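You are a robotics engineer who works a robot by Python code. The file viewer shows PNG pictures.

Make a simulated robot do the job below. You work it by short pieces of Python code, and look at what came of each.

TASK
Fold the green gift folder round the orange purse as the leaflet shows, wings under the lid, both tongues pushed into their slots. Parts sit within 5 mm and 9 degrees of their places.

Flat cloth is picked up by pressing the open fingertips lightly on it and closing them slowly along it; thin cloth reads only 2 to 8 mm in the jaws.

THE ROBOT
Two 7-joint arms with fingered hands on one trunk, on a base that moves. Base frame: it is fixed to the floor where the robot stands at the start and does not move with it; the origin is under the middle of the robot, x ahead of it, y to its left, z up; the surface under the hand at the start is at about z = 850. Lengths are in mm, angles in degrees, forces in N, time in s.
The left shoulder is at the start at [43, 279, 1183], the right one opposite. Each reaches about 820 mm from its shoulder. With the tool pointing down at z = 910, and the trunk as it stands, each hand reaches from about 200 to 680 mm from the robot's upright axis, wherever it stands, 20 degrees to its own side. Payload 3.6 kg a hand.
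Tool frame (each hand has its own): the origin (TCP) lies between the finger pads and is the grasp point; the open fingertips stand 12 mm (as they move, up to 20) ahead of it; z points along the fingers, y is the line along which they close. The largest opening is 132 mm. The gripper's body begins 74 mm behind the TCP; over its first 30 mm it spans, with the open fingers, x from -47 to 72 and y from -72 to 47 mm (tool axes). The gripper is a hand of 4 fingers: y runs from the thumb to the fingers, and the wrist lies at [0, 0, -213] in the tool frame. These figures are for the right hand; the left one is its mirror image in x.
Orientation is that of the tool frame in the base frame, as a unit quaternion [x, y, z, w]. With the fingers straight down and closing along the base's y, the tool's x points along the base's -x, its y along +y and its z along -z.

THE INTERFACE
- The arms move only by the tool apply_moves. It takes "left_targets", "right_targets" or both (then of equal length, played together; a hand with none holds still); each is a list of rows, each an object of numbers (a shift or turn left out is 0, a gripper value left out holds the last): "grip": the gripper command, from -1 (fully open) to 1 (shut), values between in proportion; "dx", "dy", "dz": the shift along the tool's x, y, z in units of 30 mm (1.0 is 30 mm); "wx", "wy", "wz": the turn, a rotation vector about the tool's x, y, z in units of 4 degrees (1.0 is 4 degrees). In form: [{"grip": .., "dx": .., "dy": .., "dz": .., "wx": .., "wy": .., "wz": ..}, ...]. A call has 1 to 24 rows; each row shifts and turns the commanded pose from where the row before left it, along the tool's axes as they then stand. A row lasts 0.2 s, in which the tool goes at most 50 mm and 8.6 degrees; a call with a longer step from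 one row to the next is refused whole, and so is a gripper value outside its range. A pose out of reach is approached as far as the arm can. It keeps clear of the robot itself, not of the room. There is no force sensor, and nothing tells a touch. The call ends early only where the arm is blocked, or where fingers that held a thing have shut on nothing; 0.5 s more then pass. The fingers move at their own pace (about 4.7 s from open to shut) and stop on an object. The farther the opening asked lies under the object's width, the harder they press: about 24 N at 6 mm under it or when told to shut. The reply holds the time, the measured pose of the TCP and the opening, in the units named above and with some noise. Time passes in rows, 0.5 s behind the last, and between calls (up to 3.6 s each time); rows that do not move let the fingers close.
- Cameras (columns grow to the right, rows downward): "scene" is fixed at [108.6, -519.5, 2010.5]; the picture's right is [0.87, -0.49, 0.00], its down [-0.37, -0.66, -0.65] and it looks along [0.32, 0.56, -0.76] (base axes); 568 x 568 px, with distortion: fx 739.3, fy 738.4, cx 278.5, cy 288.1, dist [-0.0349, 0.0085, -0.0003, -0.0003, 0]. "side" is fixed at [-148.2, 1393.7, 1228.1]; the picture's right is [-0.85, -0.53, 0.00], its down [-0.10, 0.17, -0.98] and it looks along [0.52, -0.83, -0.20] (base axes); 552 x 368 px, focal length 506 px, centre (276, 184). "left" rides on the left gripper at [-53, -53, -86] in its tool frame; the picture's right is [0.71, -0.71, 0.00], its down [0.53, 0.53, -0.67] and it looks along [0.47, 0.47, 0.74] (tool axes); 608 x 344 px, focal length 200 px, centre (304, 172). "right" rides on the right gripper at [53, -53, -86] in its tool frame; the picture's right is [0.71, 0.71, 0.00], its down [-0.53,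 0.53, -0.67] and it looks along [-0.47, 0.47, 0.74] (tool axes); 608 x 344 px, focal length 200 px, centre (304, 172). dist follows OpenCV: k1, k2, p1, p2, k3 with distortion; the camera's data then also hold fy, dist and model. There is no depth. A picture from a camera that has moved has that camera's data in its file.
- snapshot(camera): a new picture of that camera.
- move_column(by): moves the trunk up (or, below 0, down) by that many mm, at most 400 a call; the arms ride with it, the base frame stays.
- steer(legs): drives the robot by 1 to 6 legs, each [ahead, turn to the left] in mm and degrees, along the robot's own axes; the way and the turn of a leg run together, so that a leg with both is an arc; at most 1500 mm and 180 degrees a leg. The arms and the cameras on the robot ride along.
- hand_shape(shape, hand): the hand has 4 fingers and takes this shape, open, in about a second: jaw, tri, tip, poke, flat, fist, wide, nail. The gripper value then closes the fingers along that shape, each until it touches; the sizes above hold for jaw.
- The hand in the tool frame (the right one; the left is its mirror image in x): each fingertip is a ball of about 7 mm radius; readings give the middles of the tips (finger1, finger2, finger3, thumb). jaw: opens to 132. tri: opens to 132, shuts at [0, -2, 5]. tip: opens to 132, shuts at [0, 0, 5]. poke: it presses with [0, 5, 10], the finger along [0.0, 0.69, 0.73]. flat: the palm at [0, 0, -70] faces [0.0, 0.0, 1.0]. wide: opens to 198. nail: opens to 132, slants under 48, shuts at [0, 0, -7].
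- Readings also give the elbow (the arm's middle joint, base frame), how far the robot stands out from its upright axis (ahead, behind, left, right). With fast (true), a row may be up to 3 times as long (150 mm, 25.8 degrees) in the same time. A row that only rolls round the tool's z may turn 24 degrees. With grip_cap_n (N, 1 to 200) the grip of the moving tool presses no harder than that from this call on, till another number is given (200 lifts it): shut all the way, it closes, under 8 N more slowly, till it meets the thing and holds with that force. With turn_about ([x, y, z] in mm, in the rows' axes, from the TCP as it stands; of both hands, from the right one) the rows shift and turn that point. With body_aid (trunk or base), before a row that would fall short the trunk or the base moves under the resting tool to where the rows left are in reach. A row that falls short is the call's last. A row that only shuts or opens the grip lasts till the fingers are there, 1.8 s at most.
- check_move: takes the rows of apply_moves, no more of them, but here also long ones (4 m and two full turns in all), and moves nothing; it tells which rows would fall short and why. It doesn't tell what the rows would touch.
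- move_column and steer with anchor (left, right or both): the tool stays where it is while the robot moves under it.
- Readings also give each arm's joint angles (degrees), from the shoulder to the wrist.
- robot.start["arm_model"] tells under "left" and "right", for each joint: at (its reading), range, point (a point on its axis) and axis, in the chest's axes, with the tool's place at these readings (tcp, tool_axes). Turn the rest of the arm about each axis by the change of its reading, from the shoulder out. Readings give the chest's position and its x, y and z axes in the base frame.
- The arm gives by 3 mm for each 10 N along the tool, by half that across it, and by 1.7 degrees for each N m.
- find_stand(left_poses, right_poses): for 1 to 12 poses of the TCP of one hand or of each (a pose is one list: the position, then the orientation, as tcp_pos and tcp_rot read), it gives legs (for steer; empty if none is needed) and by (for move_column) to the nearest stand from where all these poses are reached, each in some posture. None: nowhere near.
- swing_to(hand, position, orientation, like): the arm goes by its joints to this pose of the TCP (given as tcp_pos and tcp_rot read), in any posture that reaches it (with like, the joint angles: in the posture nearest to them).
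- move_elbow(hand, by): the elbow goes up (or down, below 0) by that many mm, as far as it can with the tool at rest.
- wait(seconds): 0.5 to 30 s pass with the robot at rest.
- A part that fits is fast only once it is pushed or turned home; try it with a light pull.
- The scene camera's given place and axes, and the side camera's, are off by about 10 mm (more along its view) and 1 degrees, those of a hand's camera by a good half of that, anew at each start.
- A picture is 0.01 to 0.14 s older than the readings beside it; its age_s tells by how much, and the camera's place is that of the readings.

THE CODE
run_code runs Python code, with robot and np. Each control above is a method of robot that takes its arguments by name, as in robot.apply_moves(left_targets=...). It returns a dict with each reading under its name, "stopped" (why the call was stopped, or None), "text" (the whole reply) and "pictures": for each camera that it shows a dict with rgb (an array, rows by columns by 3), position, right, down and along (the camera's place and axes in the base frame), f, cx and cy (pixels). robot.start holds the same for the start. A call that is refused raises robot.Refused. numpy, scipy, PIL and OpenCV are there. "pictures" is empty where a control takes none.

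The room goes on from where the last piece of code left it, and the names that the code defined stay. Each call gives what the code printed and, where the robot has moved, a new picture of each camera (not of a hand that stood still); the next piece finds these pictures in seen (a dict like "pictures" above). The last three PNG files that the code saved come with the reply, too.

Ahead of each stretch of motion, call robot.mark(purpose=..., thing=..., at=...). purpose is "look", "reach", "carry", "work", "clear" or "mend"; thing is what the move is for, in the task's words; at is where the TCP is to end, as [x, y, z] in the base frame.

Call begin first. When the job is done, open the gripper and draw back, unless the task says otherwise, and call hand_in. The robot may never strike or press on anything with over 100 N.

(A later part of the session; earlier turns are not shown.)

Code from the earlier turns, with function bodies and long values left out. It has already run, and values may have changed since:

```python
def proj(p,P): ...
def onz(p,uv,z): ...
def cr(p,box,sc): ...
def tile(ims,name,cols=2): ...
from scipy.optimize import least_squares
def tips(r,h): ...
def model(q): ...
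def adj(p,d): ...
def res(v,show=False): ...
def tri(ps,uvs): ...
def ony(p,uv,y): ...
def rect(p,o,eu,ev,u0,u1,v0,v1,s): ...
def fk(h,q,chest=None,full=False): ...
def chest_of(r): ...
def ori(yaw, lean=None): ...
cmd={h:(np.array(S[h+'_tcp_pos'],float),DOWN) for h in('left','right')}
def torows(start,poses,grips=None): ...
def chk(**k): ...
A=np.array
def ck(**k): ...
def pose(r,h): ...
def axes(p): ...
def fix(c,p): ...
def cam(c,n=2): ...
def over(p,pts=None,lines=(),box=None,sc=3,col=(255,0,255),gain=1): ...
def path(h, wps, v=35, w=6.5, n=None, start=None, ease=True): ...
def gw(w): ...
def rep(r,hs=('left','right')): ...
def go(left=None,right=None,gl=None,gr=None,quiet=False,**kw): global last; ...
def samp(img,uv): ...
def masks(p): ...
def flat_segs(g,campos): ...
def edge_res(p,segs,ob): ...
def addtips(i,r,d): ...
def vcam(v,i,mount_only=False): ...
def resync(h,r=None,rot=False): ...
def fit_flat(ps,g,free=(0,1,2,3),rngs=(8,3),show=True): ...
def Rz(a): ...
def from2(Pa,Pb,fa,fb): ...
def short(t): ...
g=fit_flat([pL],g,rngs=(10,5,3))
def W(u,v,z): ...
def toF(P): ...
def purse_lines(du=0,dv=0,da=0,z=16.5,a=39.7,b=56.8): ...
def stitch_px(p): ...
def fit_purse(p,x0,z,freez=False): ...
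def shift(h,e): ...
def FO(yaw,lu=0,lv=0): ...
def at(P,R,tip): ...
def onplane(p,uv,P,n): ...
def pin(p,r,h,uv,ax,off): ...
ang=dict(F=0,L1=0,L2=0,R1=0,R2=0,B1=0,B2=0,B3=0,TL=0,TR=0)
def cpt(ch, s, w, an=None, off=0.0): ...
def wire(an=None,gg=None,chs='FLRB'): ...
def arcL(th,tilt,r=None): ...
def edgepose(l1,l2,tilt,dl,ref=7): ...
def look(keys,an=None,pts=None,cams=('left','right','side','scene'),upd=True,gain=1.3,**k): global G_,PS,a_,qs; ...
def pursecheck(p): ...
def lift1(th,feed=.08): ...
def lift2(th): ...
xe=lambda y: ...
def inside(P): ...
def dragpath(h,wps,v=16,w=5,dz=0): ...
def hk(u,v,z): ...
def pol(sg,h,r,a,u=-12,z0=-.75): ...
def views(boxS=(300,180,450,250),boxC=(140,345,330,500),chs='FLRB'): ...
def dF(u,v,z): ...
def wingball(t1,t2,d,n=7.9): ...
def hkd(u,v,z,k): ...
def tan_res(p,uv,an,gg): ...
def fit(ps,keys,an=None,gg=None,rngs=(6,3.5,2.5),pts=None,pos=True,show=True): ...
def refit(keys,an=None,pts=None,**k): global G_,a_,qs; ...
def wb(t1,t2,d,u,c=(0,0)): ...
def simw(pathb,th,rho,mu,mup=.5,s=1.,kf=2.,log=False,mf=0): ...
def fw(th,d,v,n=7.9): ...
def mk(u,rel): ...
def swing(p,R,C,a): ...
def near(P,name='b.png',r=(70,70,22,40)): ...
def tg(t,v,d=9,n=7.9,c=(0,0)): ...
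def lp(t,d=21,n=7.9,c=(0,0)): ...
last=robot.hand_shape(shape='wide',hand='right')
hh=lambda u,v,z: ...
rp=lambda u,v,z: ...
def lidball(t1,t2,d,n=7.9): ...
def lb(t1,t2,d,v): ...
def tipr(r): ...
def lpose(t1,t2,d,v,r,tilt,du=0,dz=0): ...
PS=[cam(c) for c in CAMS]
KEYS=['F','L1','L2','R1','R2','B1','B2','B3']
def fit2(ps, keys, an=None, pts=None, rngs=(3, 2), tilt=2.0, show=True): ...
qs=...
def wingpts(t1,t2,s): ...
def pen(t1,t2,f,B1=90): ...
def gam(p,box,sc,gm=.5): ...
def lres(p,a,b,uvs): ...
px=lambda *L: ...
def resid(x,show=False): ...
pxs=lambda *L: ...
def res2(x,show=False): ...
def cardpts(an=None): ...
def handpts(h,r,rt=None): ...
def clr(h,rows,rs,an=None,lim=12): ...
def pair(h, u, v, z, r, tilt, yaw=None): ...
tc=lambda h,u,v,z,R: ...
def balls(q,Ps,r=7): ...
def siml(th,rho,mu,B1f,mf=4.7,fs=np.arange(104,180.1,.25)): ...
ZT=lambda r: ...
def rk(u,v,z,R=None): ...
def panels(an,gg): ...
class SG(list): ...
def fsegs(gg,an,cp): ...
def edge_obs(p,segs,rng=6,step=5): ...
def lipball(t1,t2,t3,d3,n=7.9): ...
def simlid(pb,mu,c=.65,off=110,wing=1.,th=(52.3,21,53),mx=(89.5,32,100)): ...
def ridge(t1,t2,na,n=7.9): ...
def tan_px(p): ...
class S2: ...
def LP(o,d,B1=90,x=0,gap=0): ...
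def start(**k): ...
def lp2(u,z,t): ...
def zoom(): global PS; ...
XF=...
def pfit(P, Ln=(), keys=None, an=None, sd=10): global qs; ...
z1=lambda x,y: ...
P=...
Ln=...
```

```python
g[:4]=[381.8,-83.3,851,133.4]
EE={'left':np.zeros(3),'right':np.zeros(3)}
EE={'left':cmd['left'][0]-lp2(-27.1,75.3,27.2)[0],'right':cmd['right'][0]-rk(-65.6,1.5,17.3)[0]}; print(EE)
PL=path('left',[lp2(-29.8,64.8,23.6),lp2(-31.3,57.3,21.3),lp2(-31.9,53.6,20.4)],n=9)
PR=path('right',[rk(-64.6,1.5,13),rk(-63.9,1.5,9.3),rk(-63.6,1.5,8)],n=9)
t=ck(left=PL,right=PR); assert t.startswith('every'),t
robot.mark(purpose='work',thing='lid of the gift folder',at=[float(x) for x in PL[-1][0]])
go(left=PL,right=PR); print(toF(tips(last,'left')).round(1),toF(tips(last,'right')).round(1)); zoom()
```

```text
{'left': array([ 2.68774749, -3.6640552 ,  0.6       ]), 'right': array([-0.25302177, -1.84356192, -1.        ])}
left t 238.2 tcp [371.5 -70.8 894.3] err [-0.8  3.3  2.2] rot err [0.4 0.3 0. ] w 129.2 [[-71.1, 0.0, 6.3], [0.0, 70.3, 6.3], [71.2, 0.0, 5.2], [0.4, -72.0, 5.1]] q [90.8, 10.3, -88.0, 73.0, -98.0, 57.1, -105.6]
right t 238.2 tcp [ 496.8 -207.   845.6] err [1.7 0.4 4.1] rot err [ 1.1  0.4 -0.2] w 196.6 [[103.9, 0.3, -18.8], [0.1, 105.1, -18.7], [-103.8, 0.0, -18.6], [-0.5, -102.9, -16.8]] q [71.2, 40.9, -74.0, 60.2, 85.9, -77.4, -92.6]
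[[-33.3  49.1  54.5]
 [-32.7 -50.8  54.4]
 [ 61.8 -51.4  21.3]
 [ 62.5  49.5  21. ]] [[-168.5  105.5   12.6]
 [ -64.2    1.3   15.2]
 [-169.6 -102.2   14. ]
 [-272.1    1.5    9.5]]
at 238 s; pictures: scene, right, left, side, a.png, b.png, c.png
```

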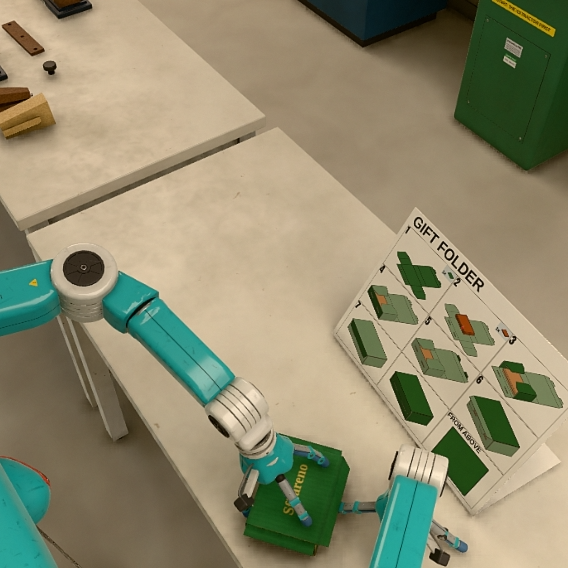

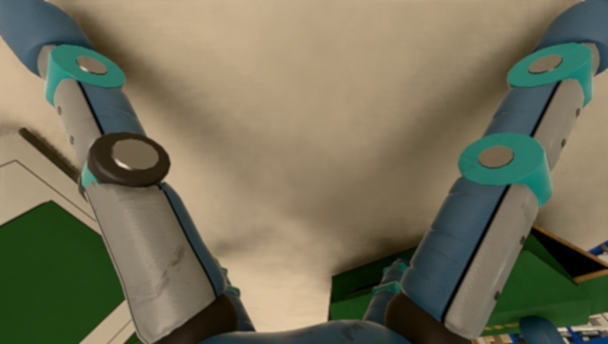

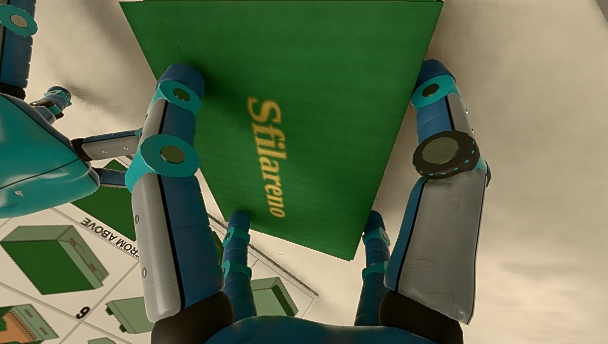

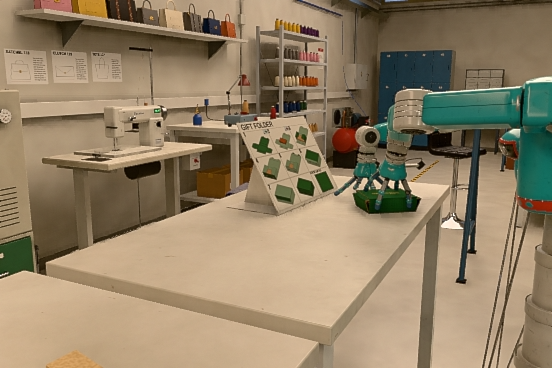

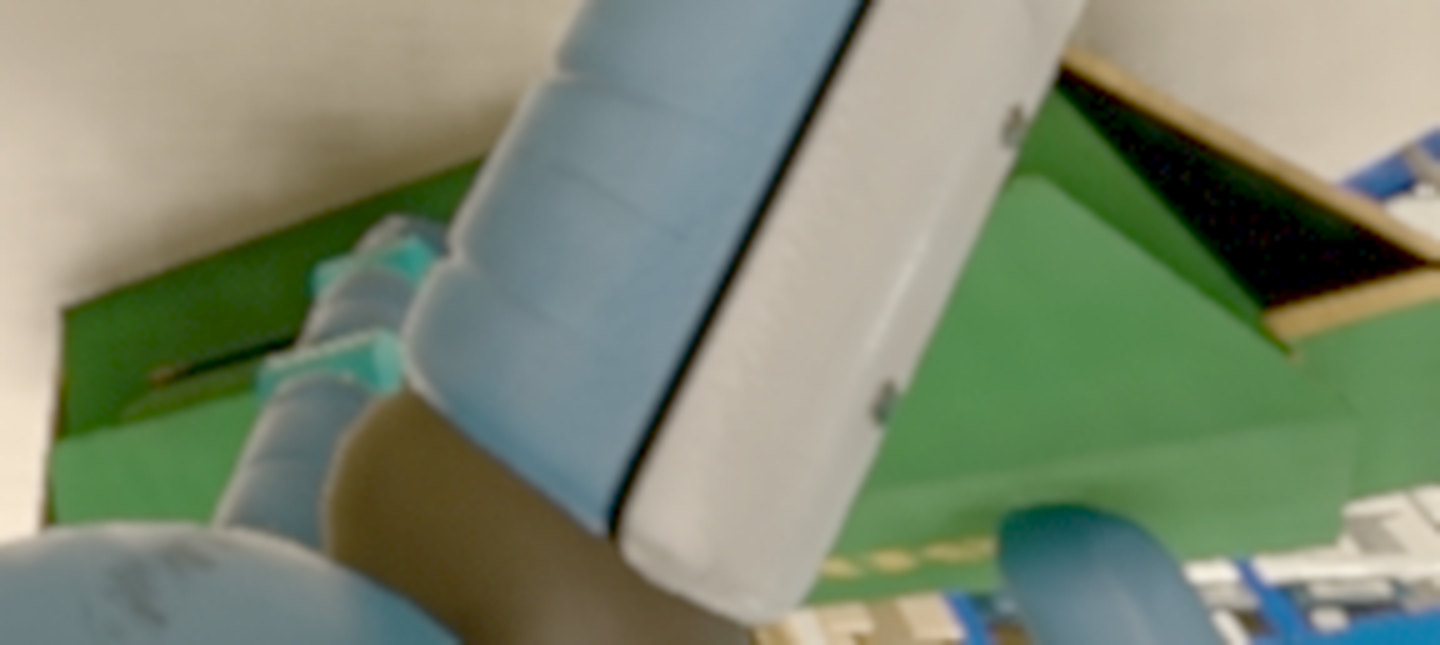

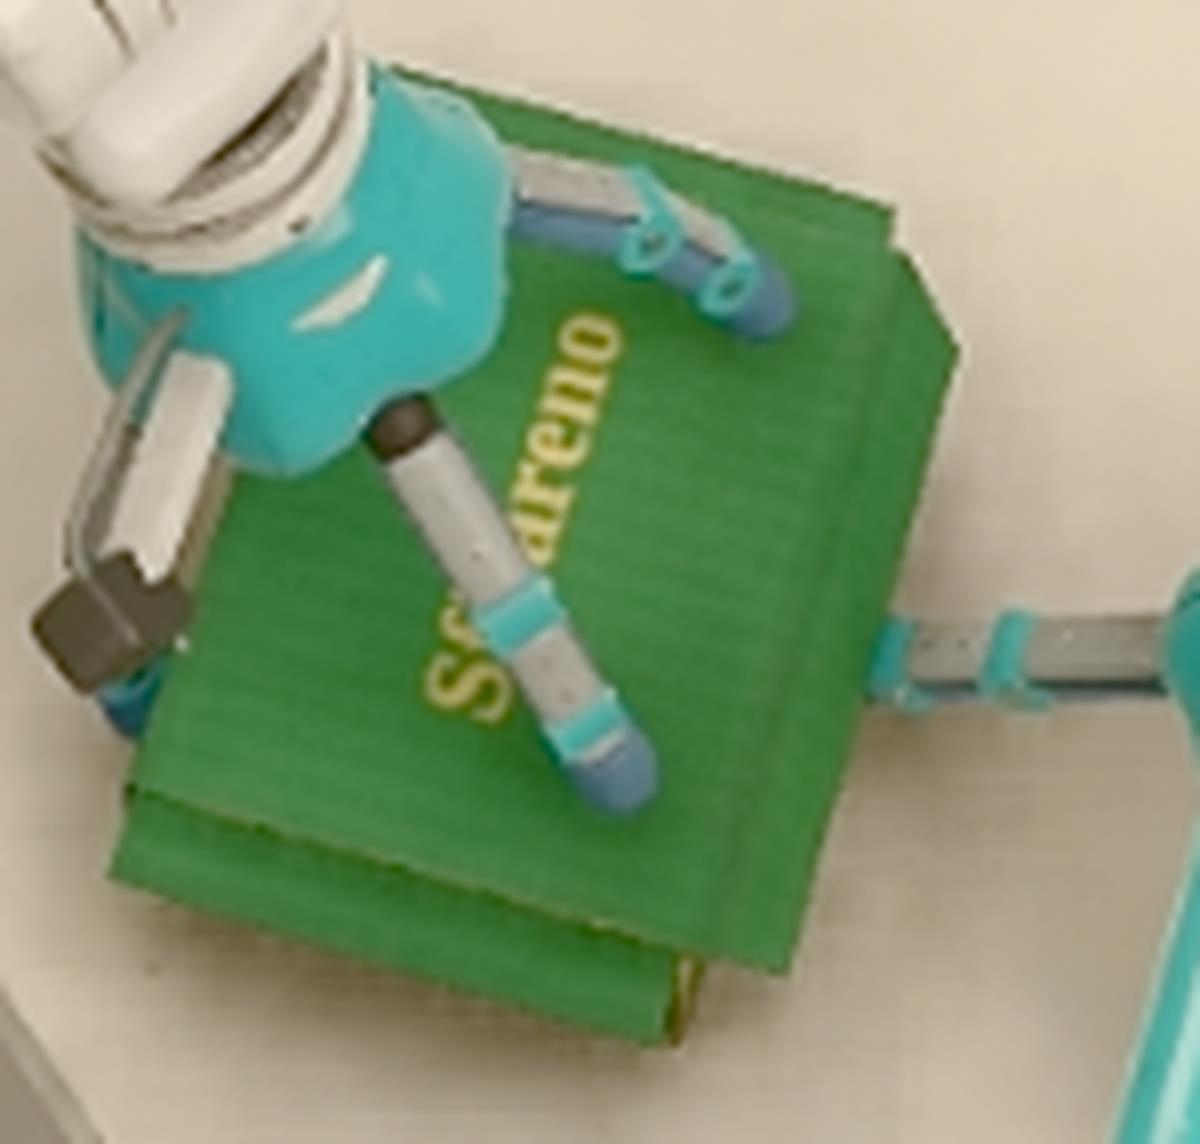

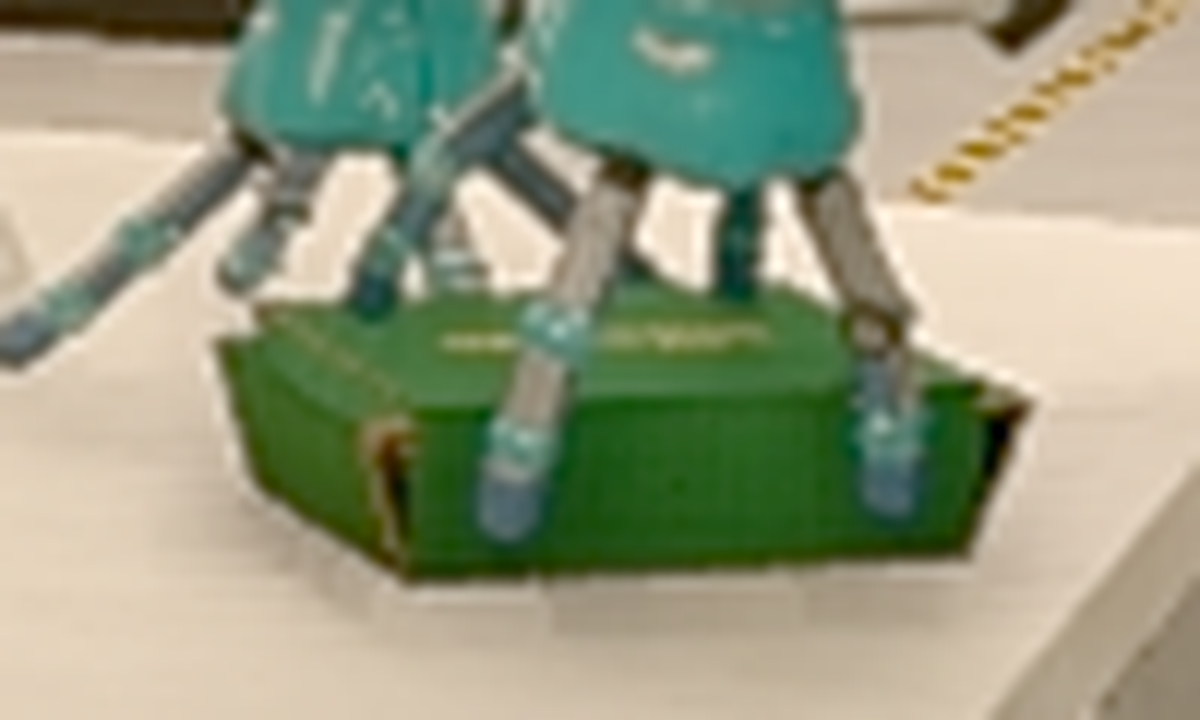

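```python
l1=lambda x,y:(x*2.4,825+y*2.4)
P=[(0,'F',56,-75.5,-.75,61,307),(0,'F',99,75.5,-.75,1298,353),(0,'B',238.6,67.8,0,1035,168),(0,'B',238.6,-67.8,0,52,440),(0,'B',213.9,75.6,-.75,1358,412),(0,'B',100.1,75.6,-.75,1340,542),(0,'B',243.5,-55,-.75,120,408),(0,'B',250.3,-51,-.75,158,385),
(3,'B',100,75.6,-.75,133,788),(3,'B',213.9,75.6,-.75,704,955),(3,'B',213.9,-75.6,-.75,905,252),(3,'B',238.6,67.8,0,787,977),(3,'B',238.6,-67.8,0,962,350),(3,'L',117.7,54.2,-.75,107,878),(3,'L',117.7,-54.2,-.75,655,1047),(3,'R',117.7,-54.2,-.75,897,208),
(1,'B',213.9,75.6,-.75,*l1(120,2.5)),(1,'B',100,75.6,-.75,*l1(443.5,2)),
(2,'B',56,-75.6,-.75,410,582),(2,'B',56,75.6,-.75,970,556),(2,'B',100,-75.6,-.75,418,408),(2,'R',117.7,-54.2,-.75,213,338),(2,'L',117.7,54.2,-.75,1037,400),(2,'B',213.9,-75.6,-.75,260,303)]
Ln=[(0,'F',(56,-75),(56,0),-.75,[(475,158)]),(0,'F',(60,75.5),(99,75.5),-.75,[(1062,88),(1200,245)]),(0,'L',(76,-54.2),(117,-54.2),0,[(1075,63),(1400,225)]),(0,'L',(118,-54.2),(138,-54.2),0,[(1290,322),(1420,285)])]
pfit(P,Ln,keys=KEYS+['TR'],an=dict(B2=86,B3=54,TR=92,L2=108,R2=103),sd=5)
```

```text
pfit [381.8 -83.3 850.8 133.6] {'F': '90.4+-2.3', 'L1': '67.6+-0.5', 'L2': '108.6+-1.3', 'R1': '73.0+-1.6', 'R2': '103.0+-5.0', 'B1': '91.8+-0.8', 'B2': '86.3+-0.9', 'B3': '58.2+-1.7', 'TR': '93.4+-2.4'} open 1.9 cam [0.9, 1.5, 0.7, -1.8, -0.6, 0.5, 0.9, 0.4, -0.3, -0.5, -1.1, -0.3] 
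 [[-0.2, 0.3], [-0.2, -0.4], [0.8, 0.1], [-0.1, 0.2], [0.1, -0.7], [-0.0, 0.1], [0.1, -0.4], [-0.2, 0.1], [-0.5, -0.2], [0.7, -0.1], [0.4, -0.1], [-0.3, 0.2], [-0.6, 0.2], [-0.0, 0.1], [0.3, 0.2], [-0.0, 0.1], [-0.1, 0.1], [0.0, -0.1], [-0.1, 0.3], [0.2, 0.1], [-0.4, 0.3], [-0.2, -0.2], [0.0, 0.2], [-0.8, -0.3], [-0.6], [-1.6, -0.3], [1.0, -0.1], [-0.1, 0.4]]
L [[-33.2, 49.3, 54.7], [-32.9, -50.7, 54.6], [61.5, -51.6, 21.5], [62.6, 49.3, 21.2]] R [-64.2   1.5  15.5] tongue tip [-63.9  40.   19.9] wall top [-55.6  40.   42.3]
at 238 s; pictures: a.png
```

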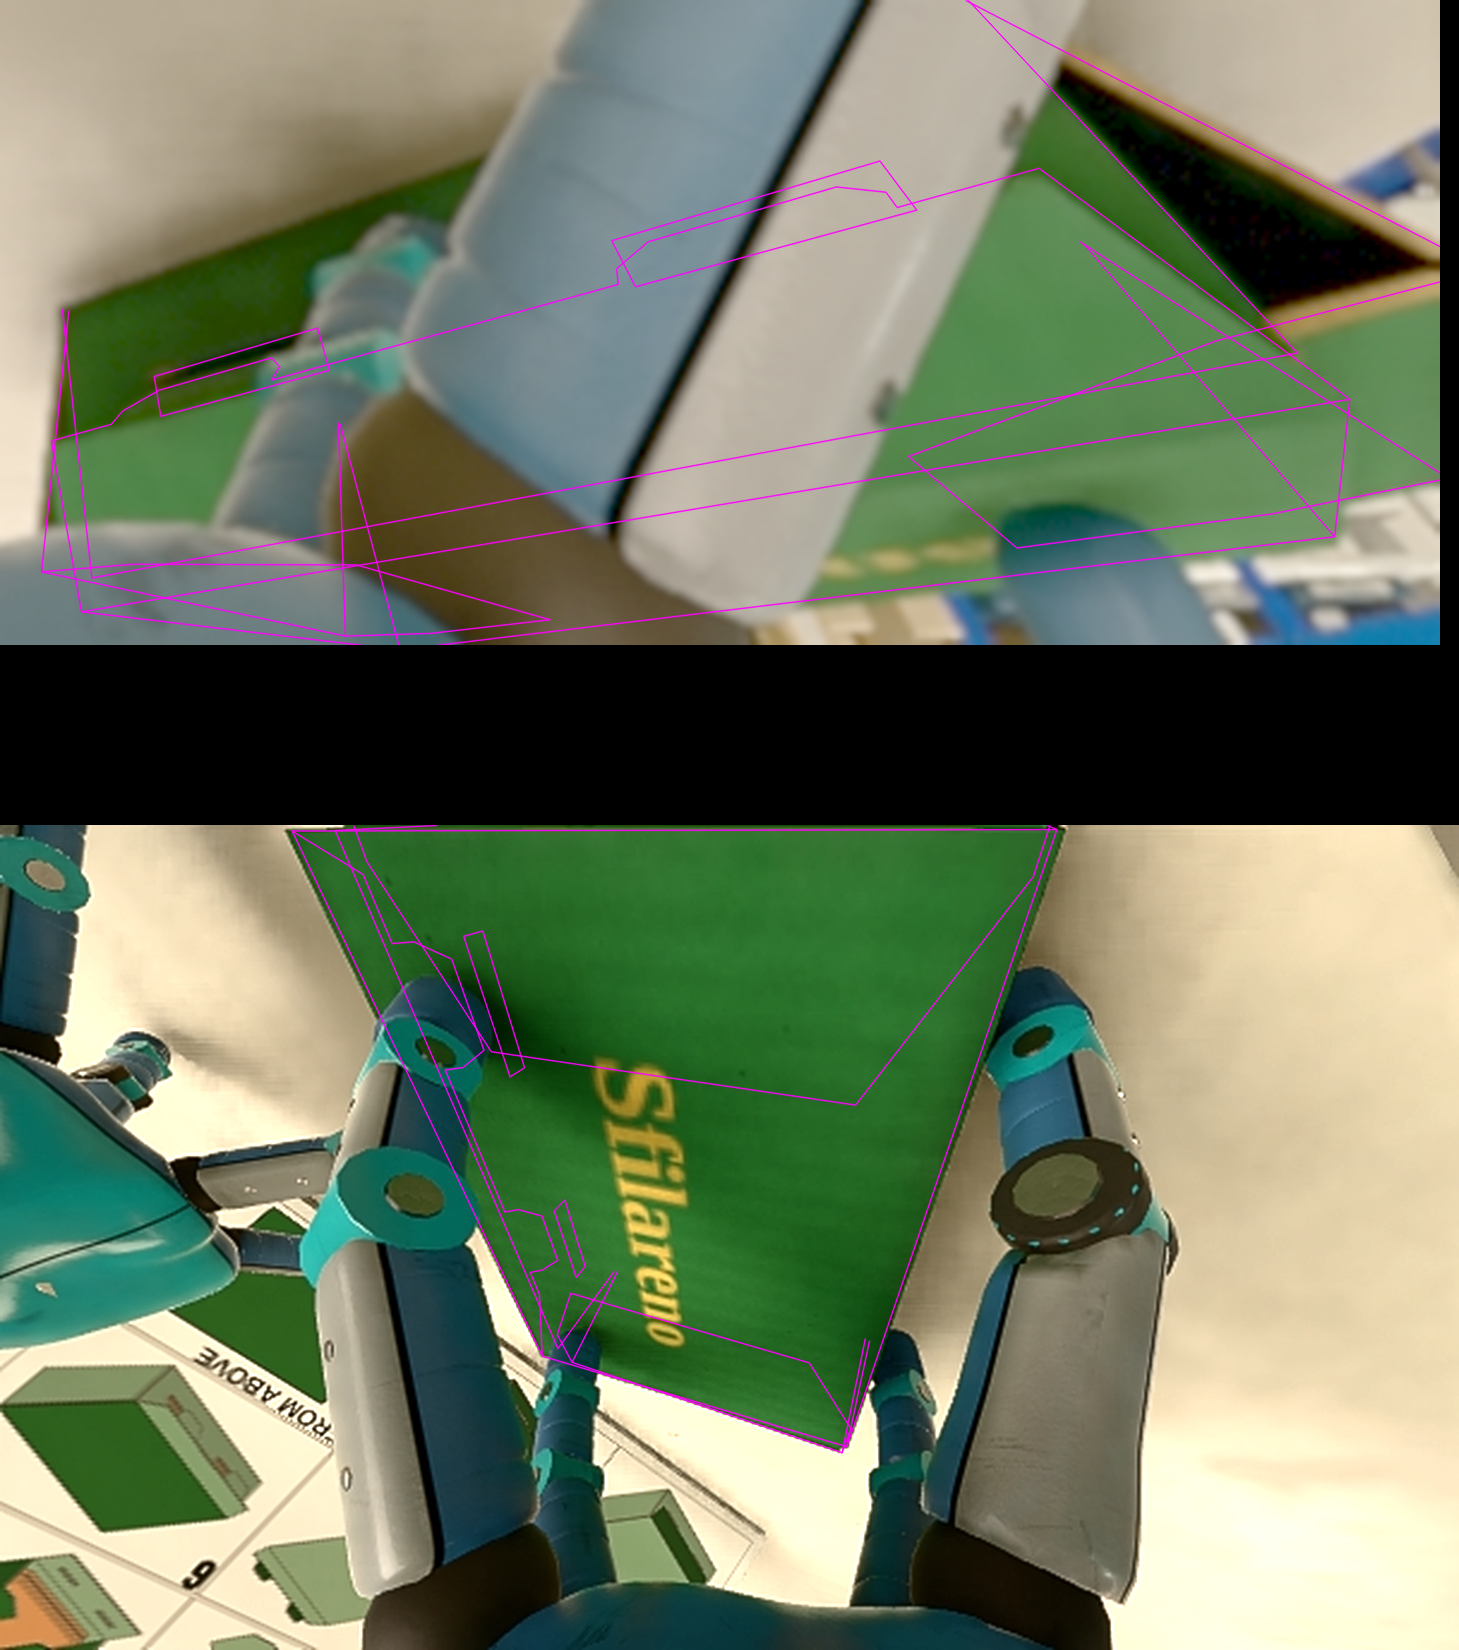

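```python
r=robot.snapshot(camera='right'); print(r['text'][:900])
print(toF(PS[0]['position']))
TT=tips(last,'right')[1:2]
over(gam(PS[0],0,0,.5),lines=balls(PS[0],TT)+balls(PS[0],[W(-63.6,1.5,8)]),box=(320,215,480,344),sc=8).save('a.png')
over(gam(qs[2],0,0,.6),lines=balls(qs[2],np.r_[tips(last,'right'),tips(last,'left')]),box=(315,155,435,225),sc=12).save('b.png')
```

```text
taken
[-228.96373773   57.08609791   75.27030404]
at 238 s; pictures: a.png, b.png
```

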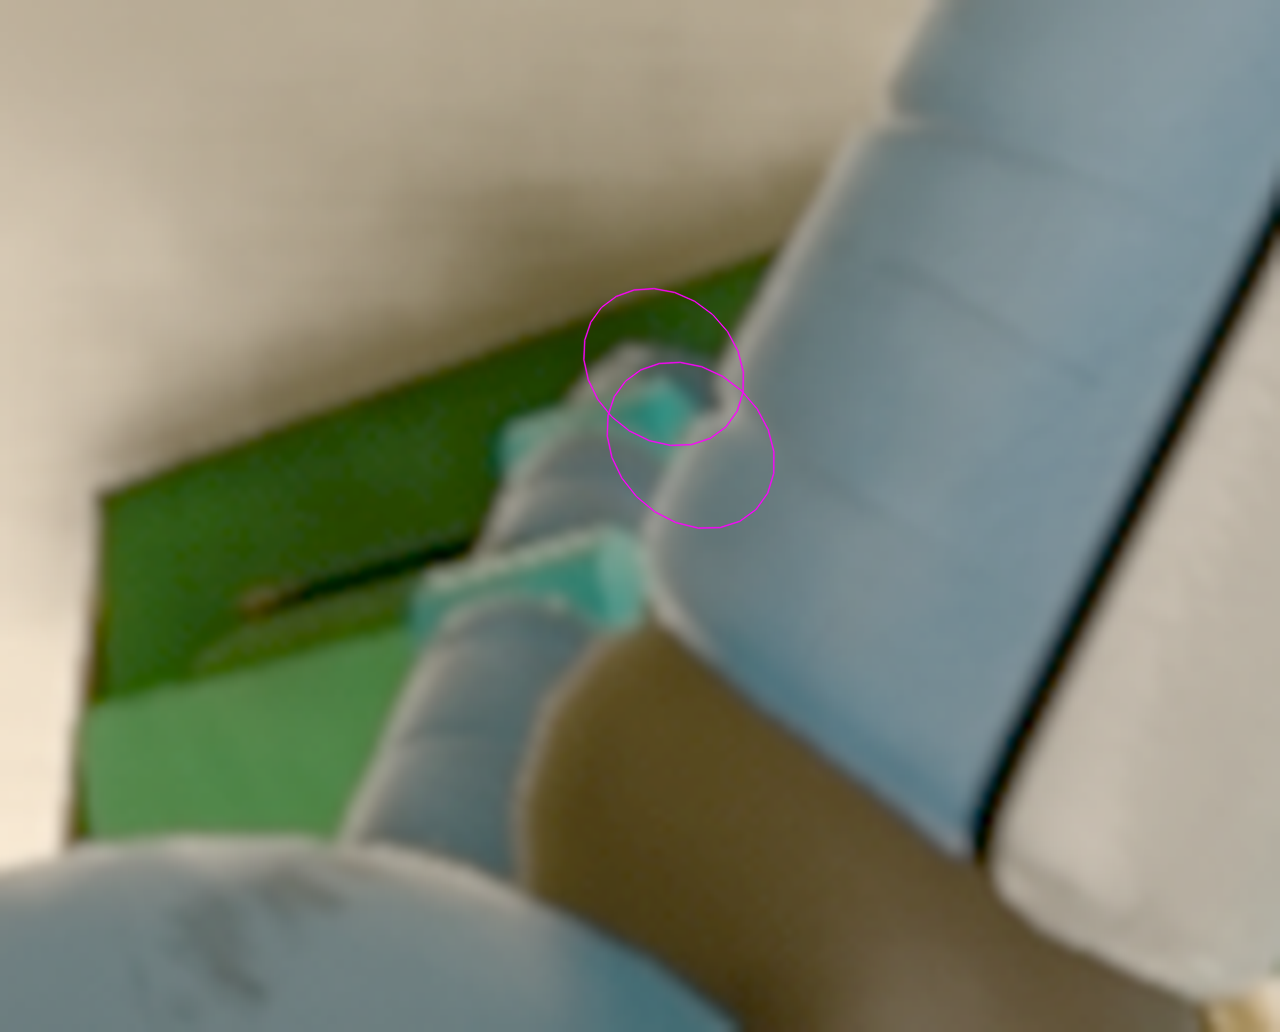

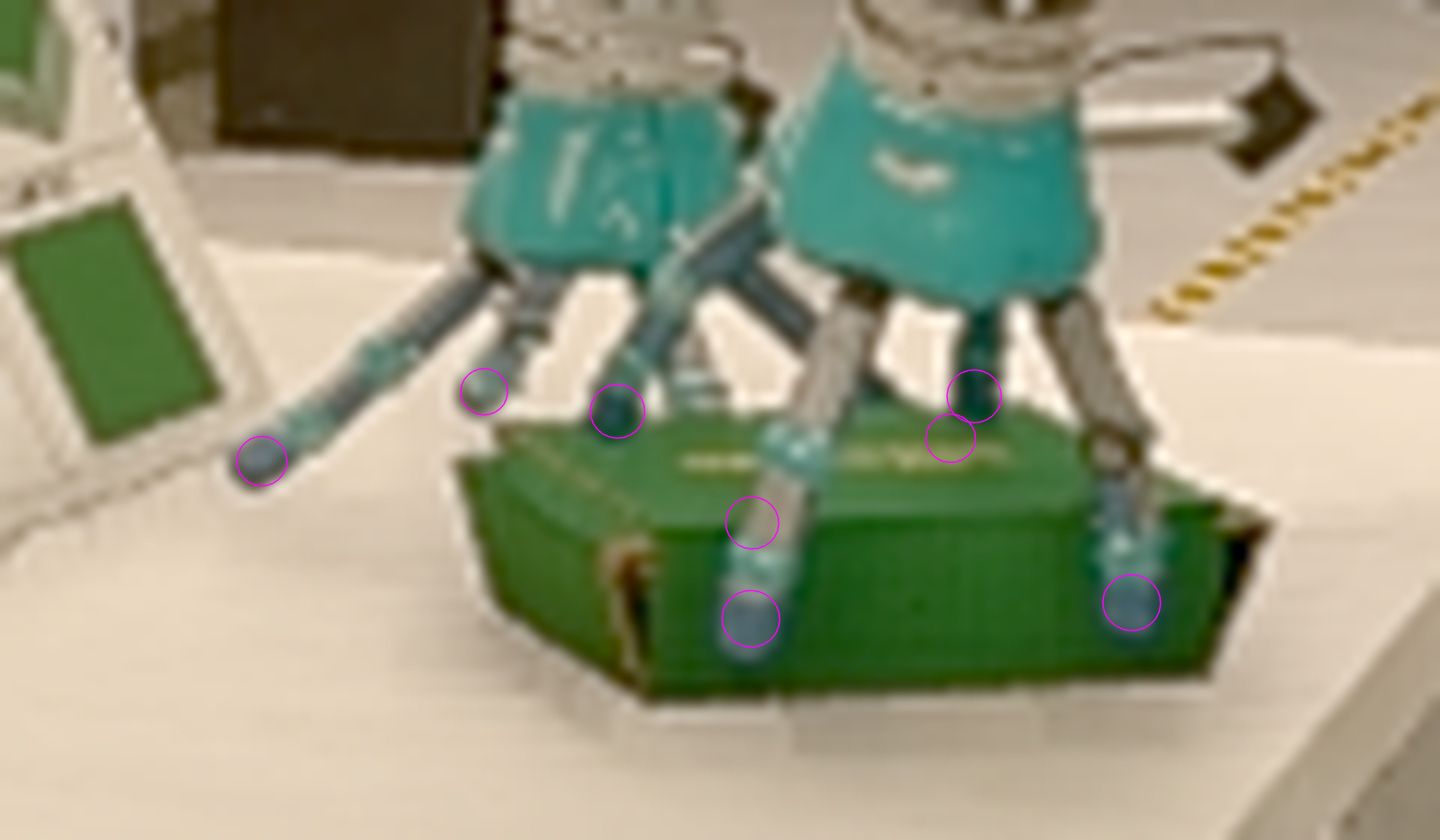

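```python
g[:4]=[381.8,-83.3,851,133.4]
PL=path('left',[lp2(-32,52.6,20.1)],n=2)
PR=path('right',[rk(-66,1.5,8.8),rk(-73,1,9.8),rk(-83,.5,13.5),rk(-87.5,0,22),rk(-85,0,32)],v=5.5)
t=ck(left=(PL+PL[-1:]*24)[:len(PR)],right=PR); assert t.startswith('every'),t
robot.mark(purpose='reach',thing='lip of the gift folder',at=[float(x) for x in PR[-1][0]])
go(left=PL,right=PR); print(toF(tips(last,'left')).round(1),toF(tips(last,'right')).round(1)); zoom()
```

```text
left t 240.8 tcp [371.8 -71.9 892.1] err [-0.6  2.2  0.8] rot err [-0.2 -0.2 -0.1] w 128.8 [[-71.7, -0.1, 4.5], [-0.1, 71.3, 4.3], [71.2, 0.0, 5.2], [0.0, -71.5, 5.3]] q [90.6, 10.5, -88.1, 73.2, -98.5, 56.5, -105.4]
right t 240.8 tcp [ 512.3 -221.2  865.8] err [1.4 0.8 0.3] rot err [ 0.2 -0.2 -0.1] w 196.1 [[103.9, 0.3, -18.8], [-0.5, 102.7, -16.0], [-103.8, 0.0, -18.6], [-0.5, -102.9, -16.8]] q [73.0, 41.7, -73.1, 57.7, 86.1, -79.5, -95.3]
[[-33.7  50.3  54.6]
 [-33.8 -50.8  54.6]
 [ 60.4 -51.   18.6]
 [ 60.8  49.9  18.5]] [[-189.4  103.9   33.1]
 [ -87.2   -0.7   30.8]
 [-190.1 -103.8   33.9]
 [-292.8   -0.3   31.6]]
at 241 s; pictures: scene, right, side, a.png, b.png, c.png
```

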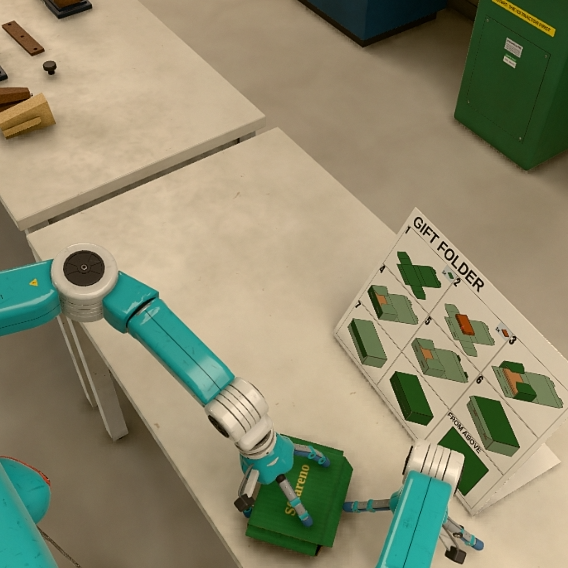

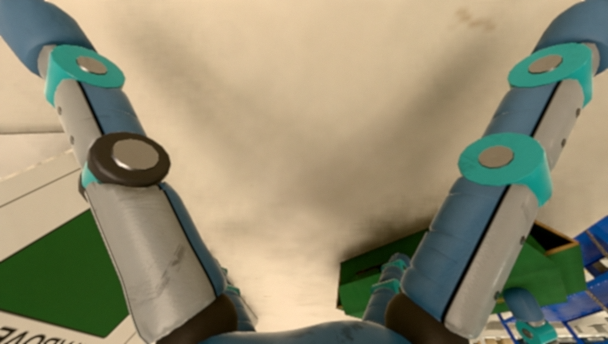

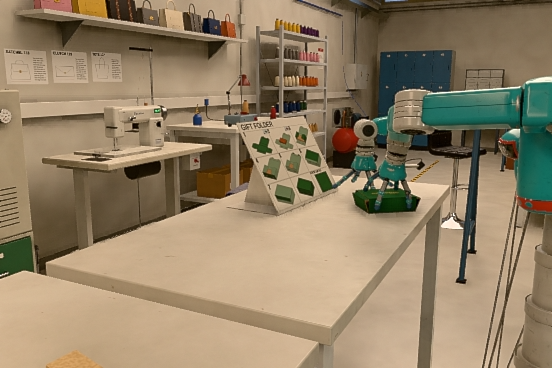

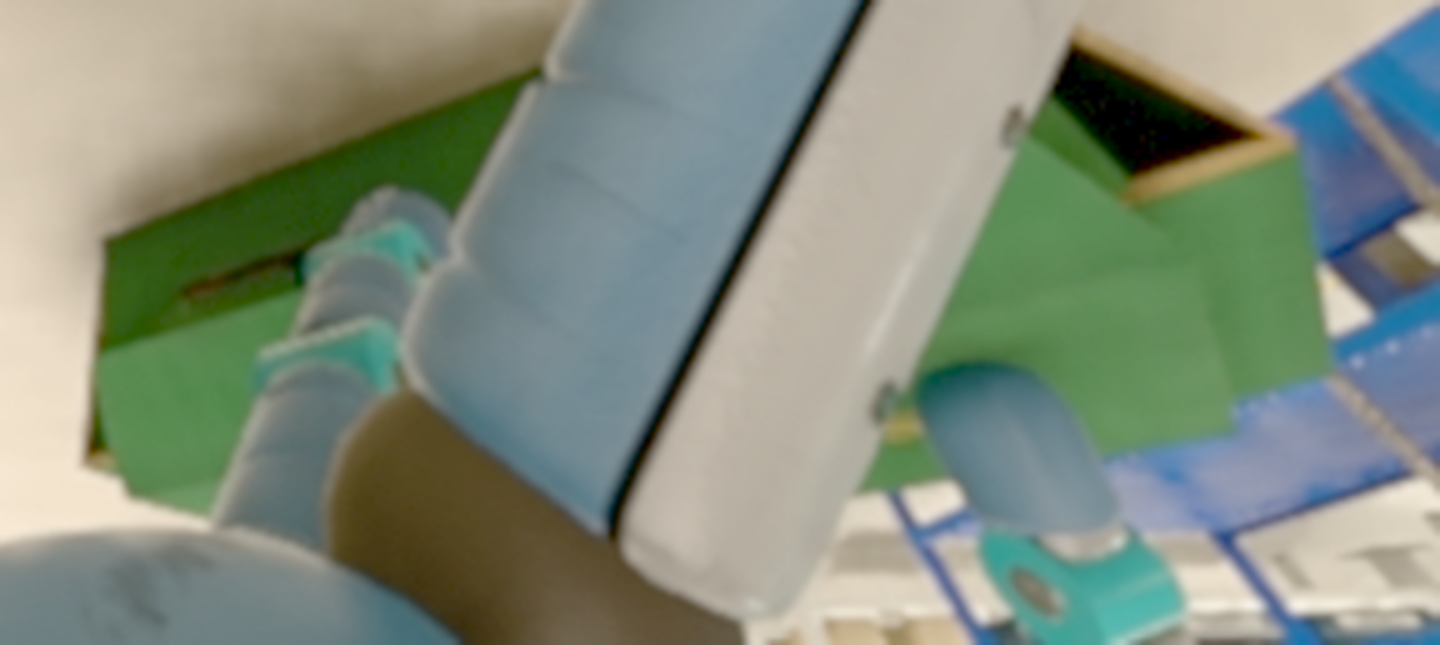

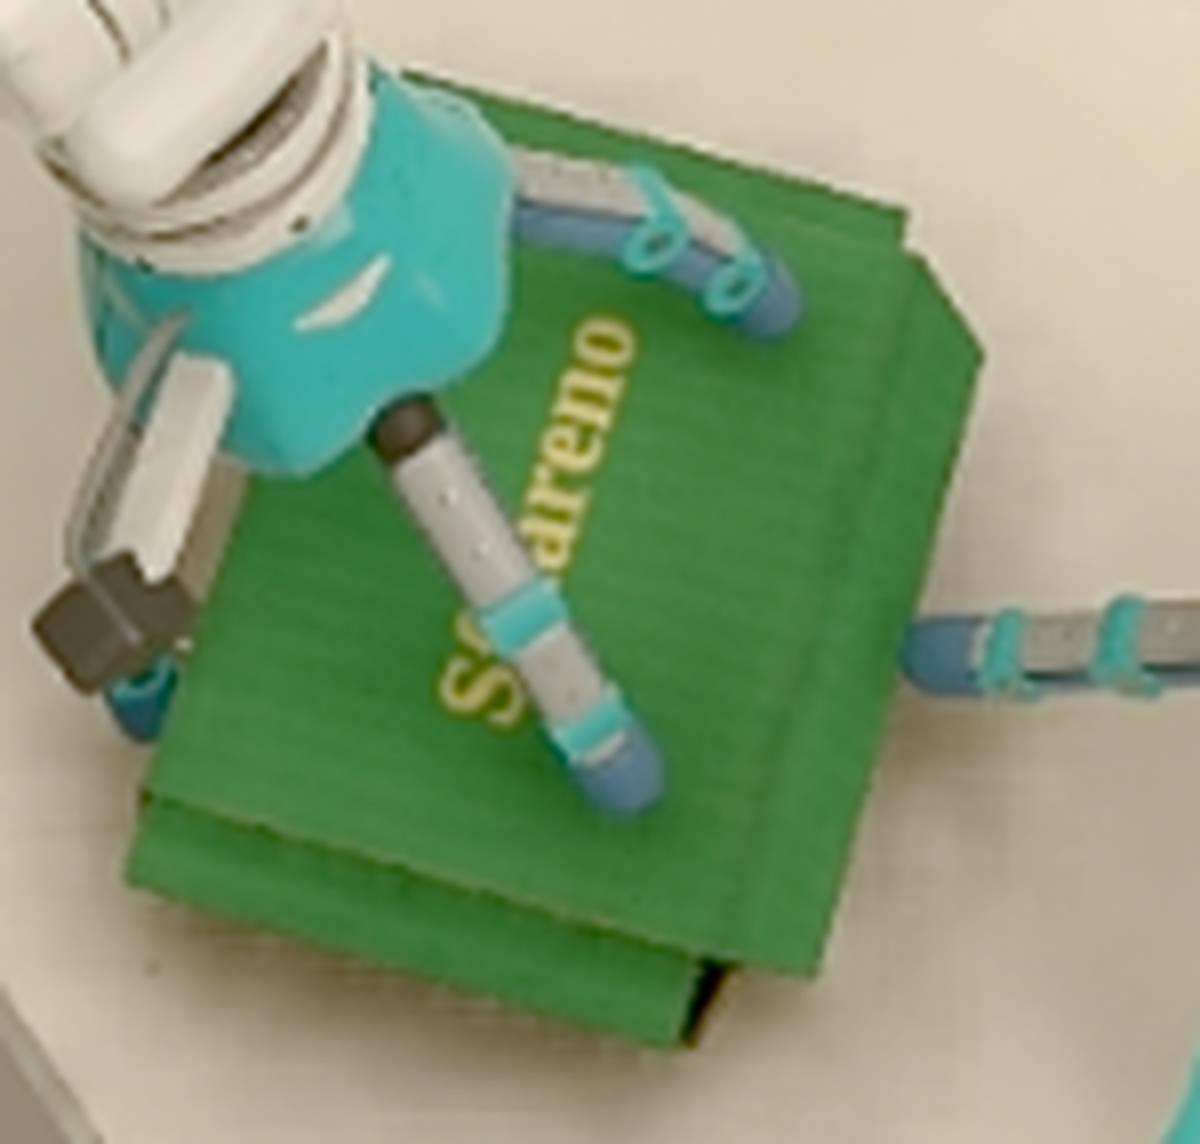

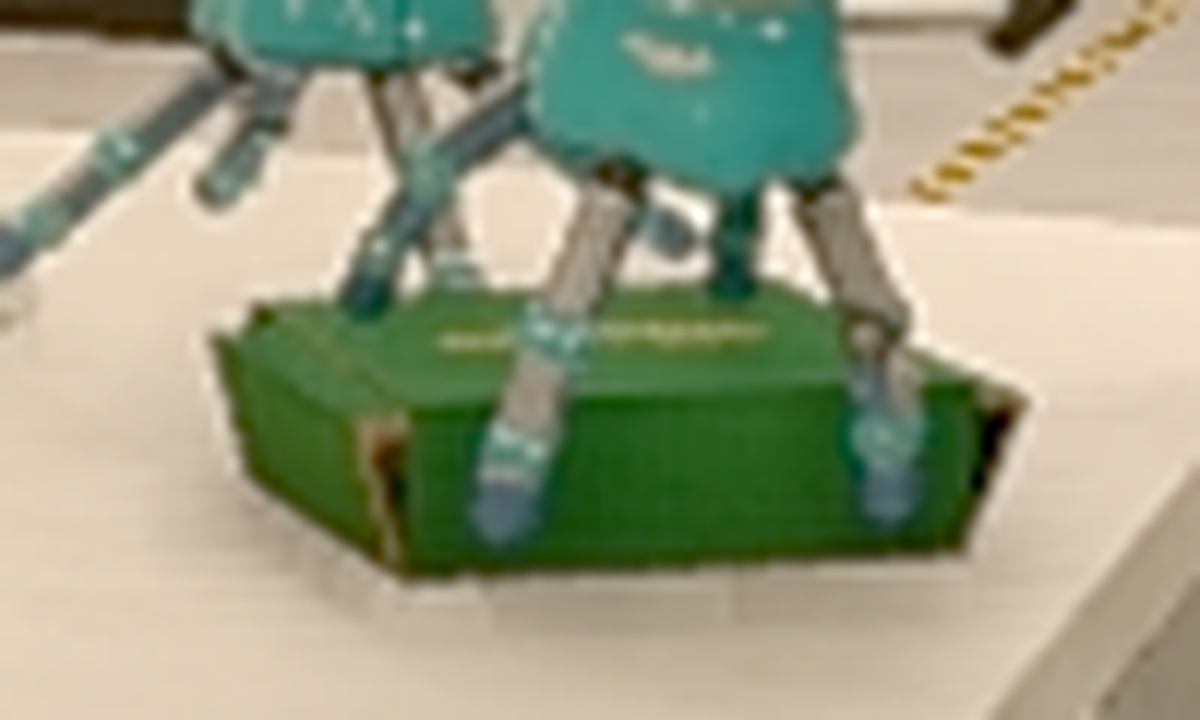

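```python
P=[(0,'F',56,-75.5,-.75,103,238),(0,'B',238.6,-67.8,0,97,353),(0,'B',213.9,75.6,-.75,1197,257),(0,'B',213.9,-75.6,-.75,127,494),(0,'B',100.1,75.6,-.75,1238,432),(0,'B',243.5,-55,-.75,160,316),(0,'B',250.3,-51,-.75,192,297),(0,'L',117.7,-54.2,-.75,1296,138),(0,'R',117.7,-54.2,-.75,84,464),
(3,'B',100,75.6,-.75,148,792),(3,'B',213.9,75.6,-.75,722,958),(3,'B',213.9,-75.6,-.75,920,255),(3,'B',238.6,67.8,0,816,978),(3,'B',238.6,-67.8,0,987,354),(3,'L',117.7,54.2,-.75,123,882),(3,'L',117.7,-54.2,-.75,672,1050),(3,'R',117.7,-54.2,-.75,911,212),(3,'F',56,75.5,-.75,694,1047),
(2,'B',56,-75.6,-.75,405,579),(2,'B',56,75.6,-.75,966,553),(2,'B',100,-75.6,-.75,414,407),(2,'R',117.7,-54.2,-.75,209,335),(2,'L',117.7,54.2,-.75,1033,398),(2,'B',213.9,-75.6,-.75,256,302)]
Ln=[(0,'F',(56,-75),(56,0),-.75,[(530,68)]),(0,'F',(60,75.5),(99,75.5),-.75,[(1055,95),(1128,172)]),(0,'L',(76,-54.2),(117,-54.2),0,[(1085,42),(1250,122)]),(0,'B',(214,75.6),(238.6,67.8),-.75,[(1035,138)]),(3,'F',(60,75.5),(99,75.5),-.75,[(728,975)])]
pfit(P,Ln,keys=KEYS+['TR'],an=dict(F=84,B3=52),sd=5)
```

```text
pfit [382.3 -85.9 851.5 133.5] {'F': '84.2+-1.5', 'L1': '68.8+-0.4', 'L2': '108.6+-5.0', 'R1': '72.0+-1.0', 'R2': '103.0+-5.0', 'B1': '91.5+-0.8', 'B2': '86.3+-0.9', 'B3': '51.8+-2.1', 'TR': '94.0+-2.8'} open 2.2 cam [0.8, 0.9, -0.8, -0.0, -0.0, 0.0, 0.2, 0.1, 0.1, -1.7, -1.1, -0.3] 
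 [[0.0, -0.0], [0.0, -0.1], [0.1, -0.8], [0.8, 1.3], [-0.1, -0.5], [-0.3, 0.4], [-0.6, 0.1], [0.0, 0.2], [0.1, -0.1], [-0.8, -0.1], [0.1, 0.1], [0.3, -0.0], [-0.7, 0.7], [-0.5, 0.1], [-0.2, -0.4], [0.1, 0.0], [0.2, -0.0], [0.6, 0.3], [0.1, 0.2], [0.4, 0.0], [-0.2, 0.1], [-0.1, -0.1], [-0.1, -0.0], [-0.5, -0.6], [-0.6], [-0.9, -0.7], [0.8, -0.0], [-0.9], [-0.3]]
L [[-31.4, 49.0, 54.1], [-31.6, -52.1, 54.2], [62.6, -52.5, 18.2], [63.1, 48.4, 18.1]] R [-84.9  -2.   30.4] tongue tip [-66.8  40.   21.2] wall top [-60.3  40.   42.1]
at 241 s; pictures: a.png
```

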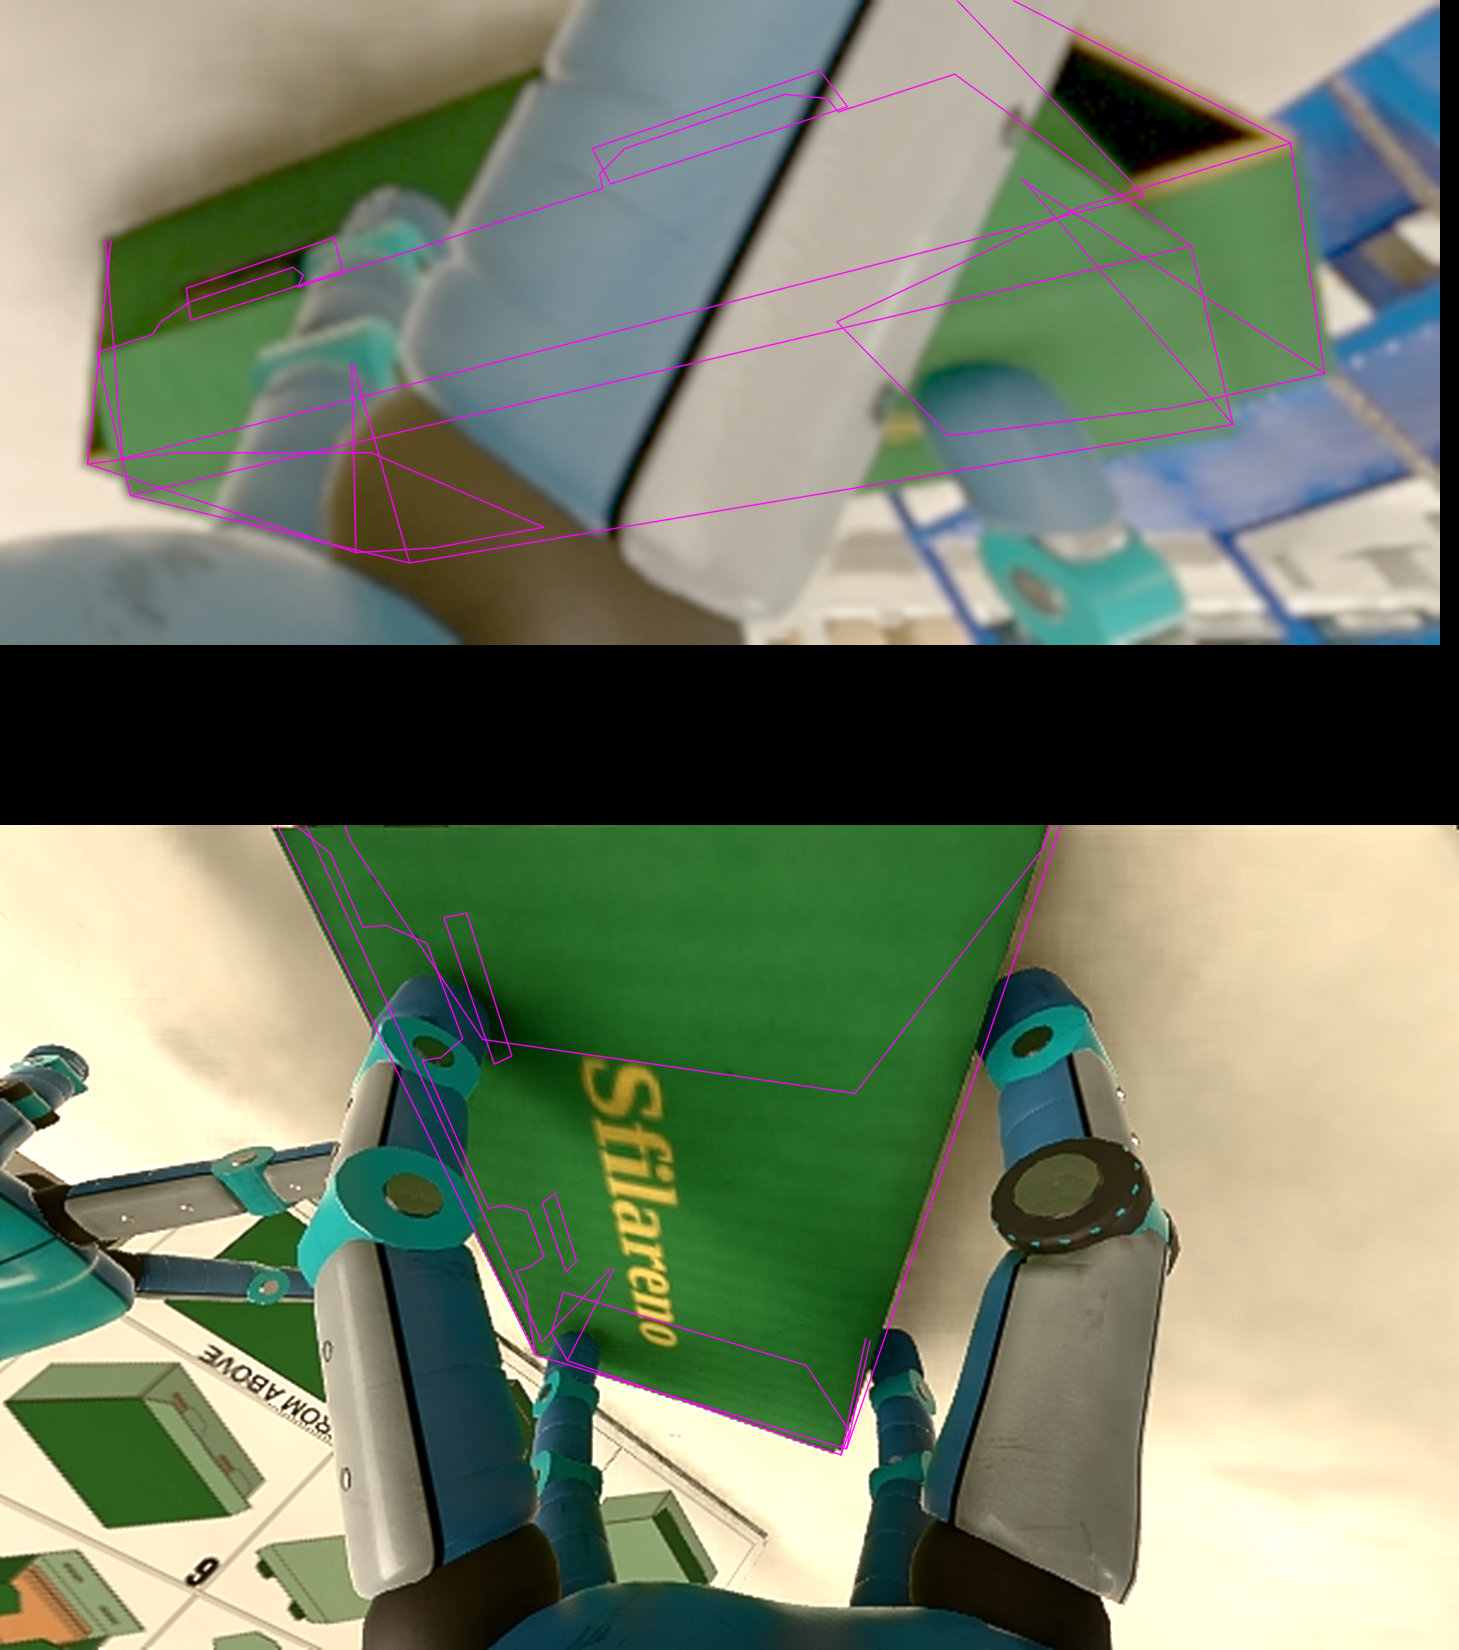

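```python
g[:4]=[381.8,-83.3,851,133.4]
PR=path('right',[rk(-83,1,36),rk(-78,1,33),rk(-74,1,30.4),rk(-71.3,1,29.3)],n=7)
PL=[cmd['left']]*2+path('left',[lp2(-32,51.6,19.7)],n=2)
t=ck(left=(PL+PL[-1:]*24)[:len(PR)],right=PR); assert t.startswith('every'),t
robot.mark(purpose='work',thing='lip and tongues of the gift folder',at=[float(x) for x in PR[-1][0]])
go(left=PL,right=PR); print(toF(tips(last,'left')).round(1),toF(tips(last,'right')).round(1)); zoom()
```

```text
left t 242.7 tcp [372.5 -71.6 892.8] err [0.2 2.5 2.1] rot err [-0.5 -0.7  0.1] w 130.0 [[-71.7, -0.1, 4.5], [-0.1, 71.3, 4.3], [71.9, -0.7, 6.2], [-0.2, -71.8, 4.8]] q [90.8, 10.5, -88.1, 73.4, -98.7, 56.7, -105.1]
right t 242.7 tcp [ 503.5 -213.5  863.3] err [ 2.7 -0.8  0.5] rot err [-0.4 -0.8 -0.2] w 195.8 [[103.9, 0.3, -18.8], [-0.5, 103.5, -17.0], [-103.8, 0.0, -18.6], [-0.5, -102.9, -16.8]] q [72.5, 42.0, -73.4, 61.1, 84.8, -79.2, -92.1]
[[-34.2  49.5  55.2]
 [-33.8 -51.6  55.6]
 [ 60.9 -51.6  18.1]
 [ 60.6  49.6  19.4]] [[-177.2  105.    30.6]
 [ -74.5    0.2   27.8]
 [-178.3 -102.7   31.4]
 [-280.9    1.    30.6]]
at 243 s; pictures: scene, right, side, a.png, b.png, c.png
```

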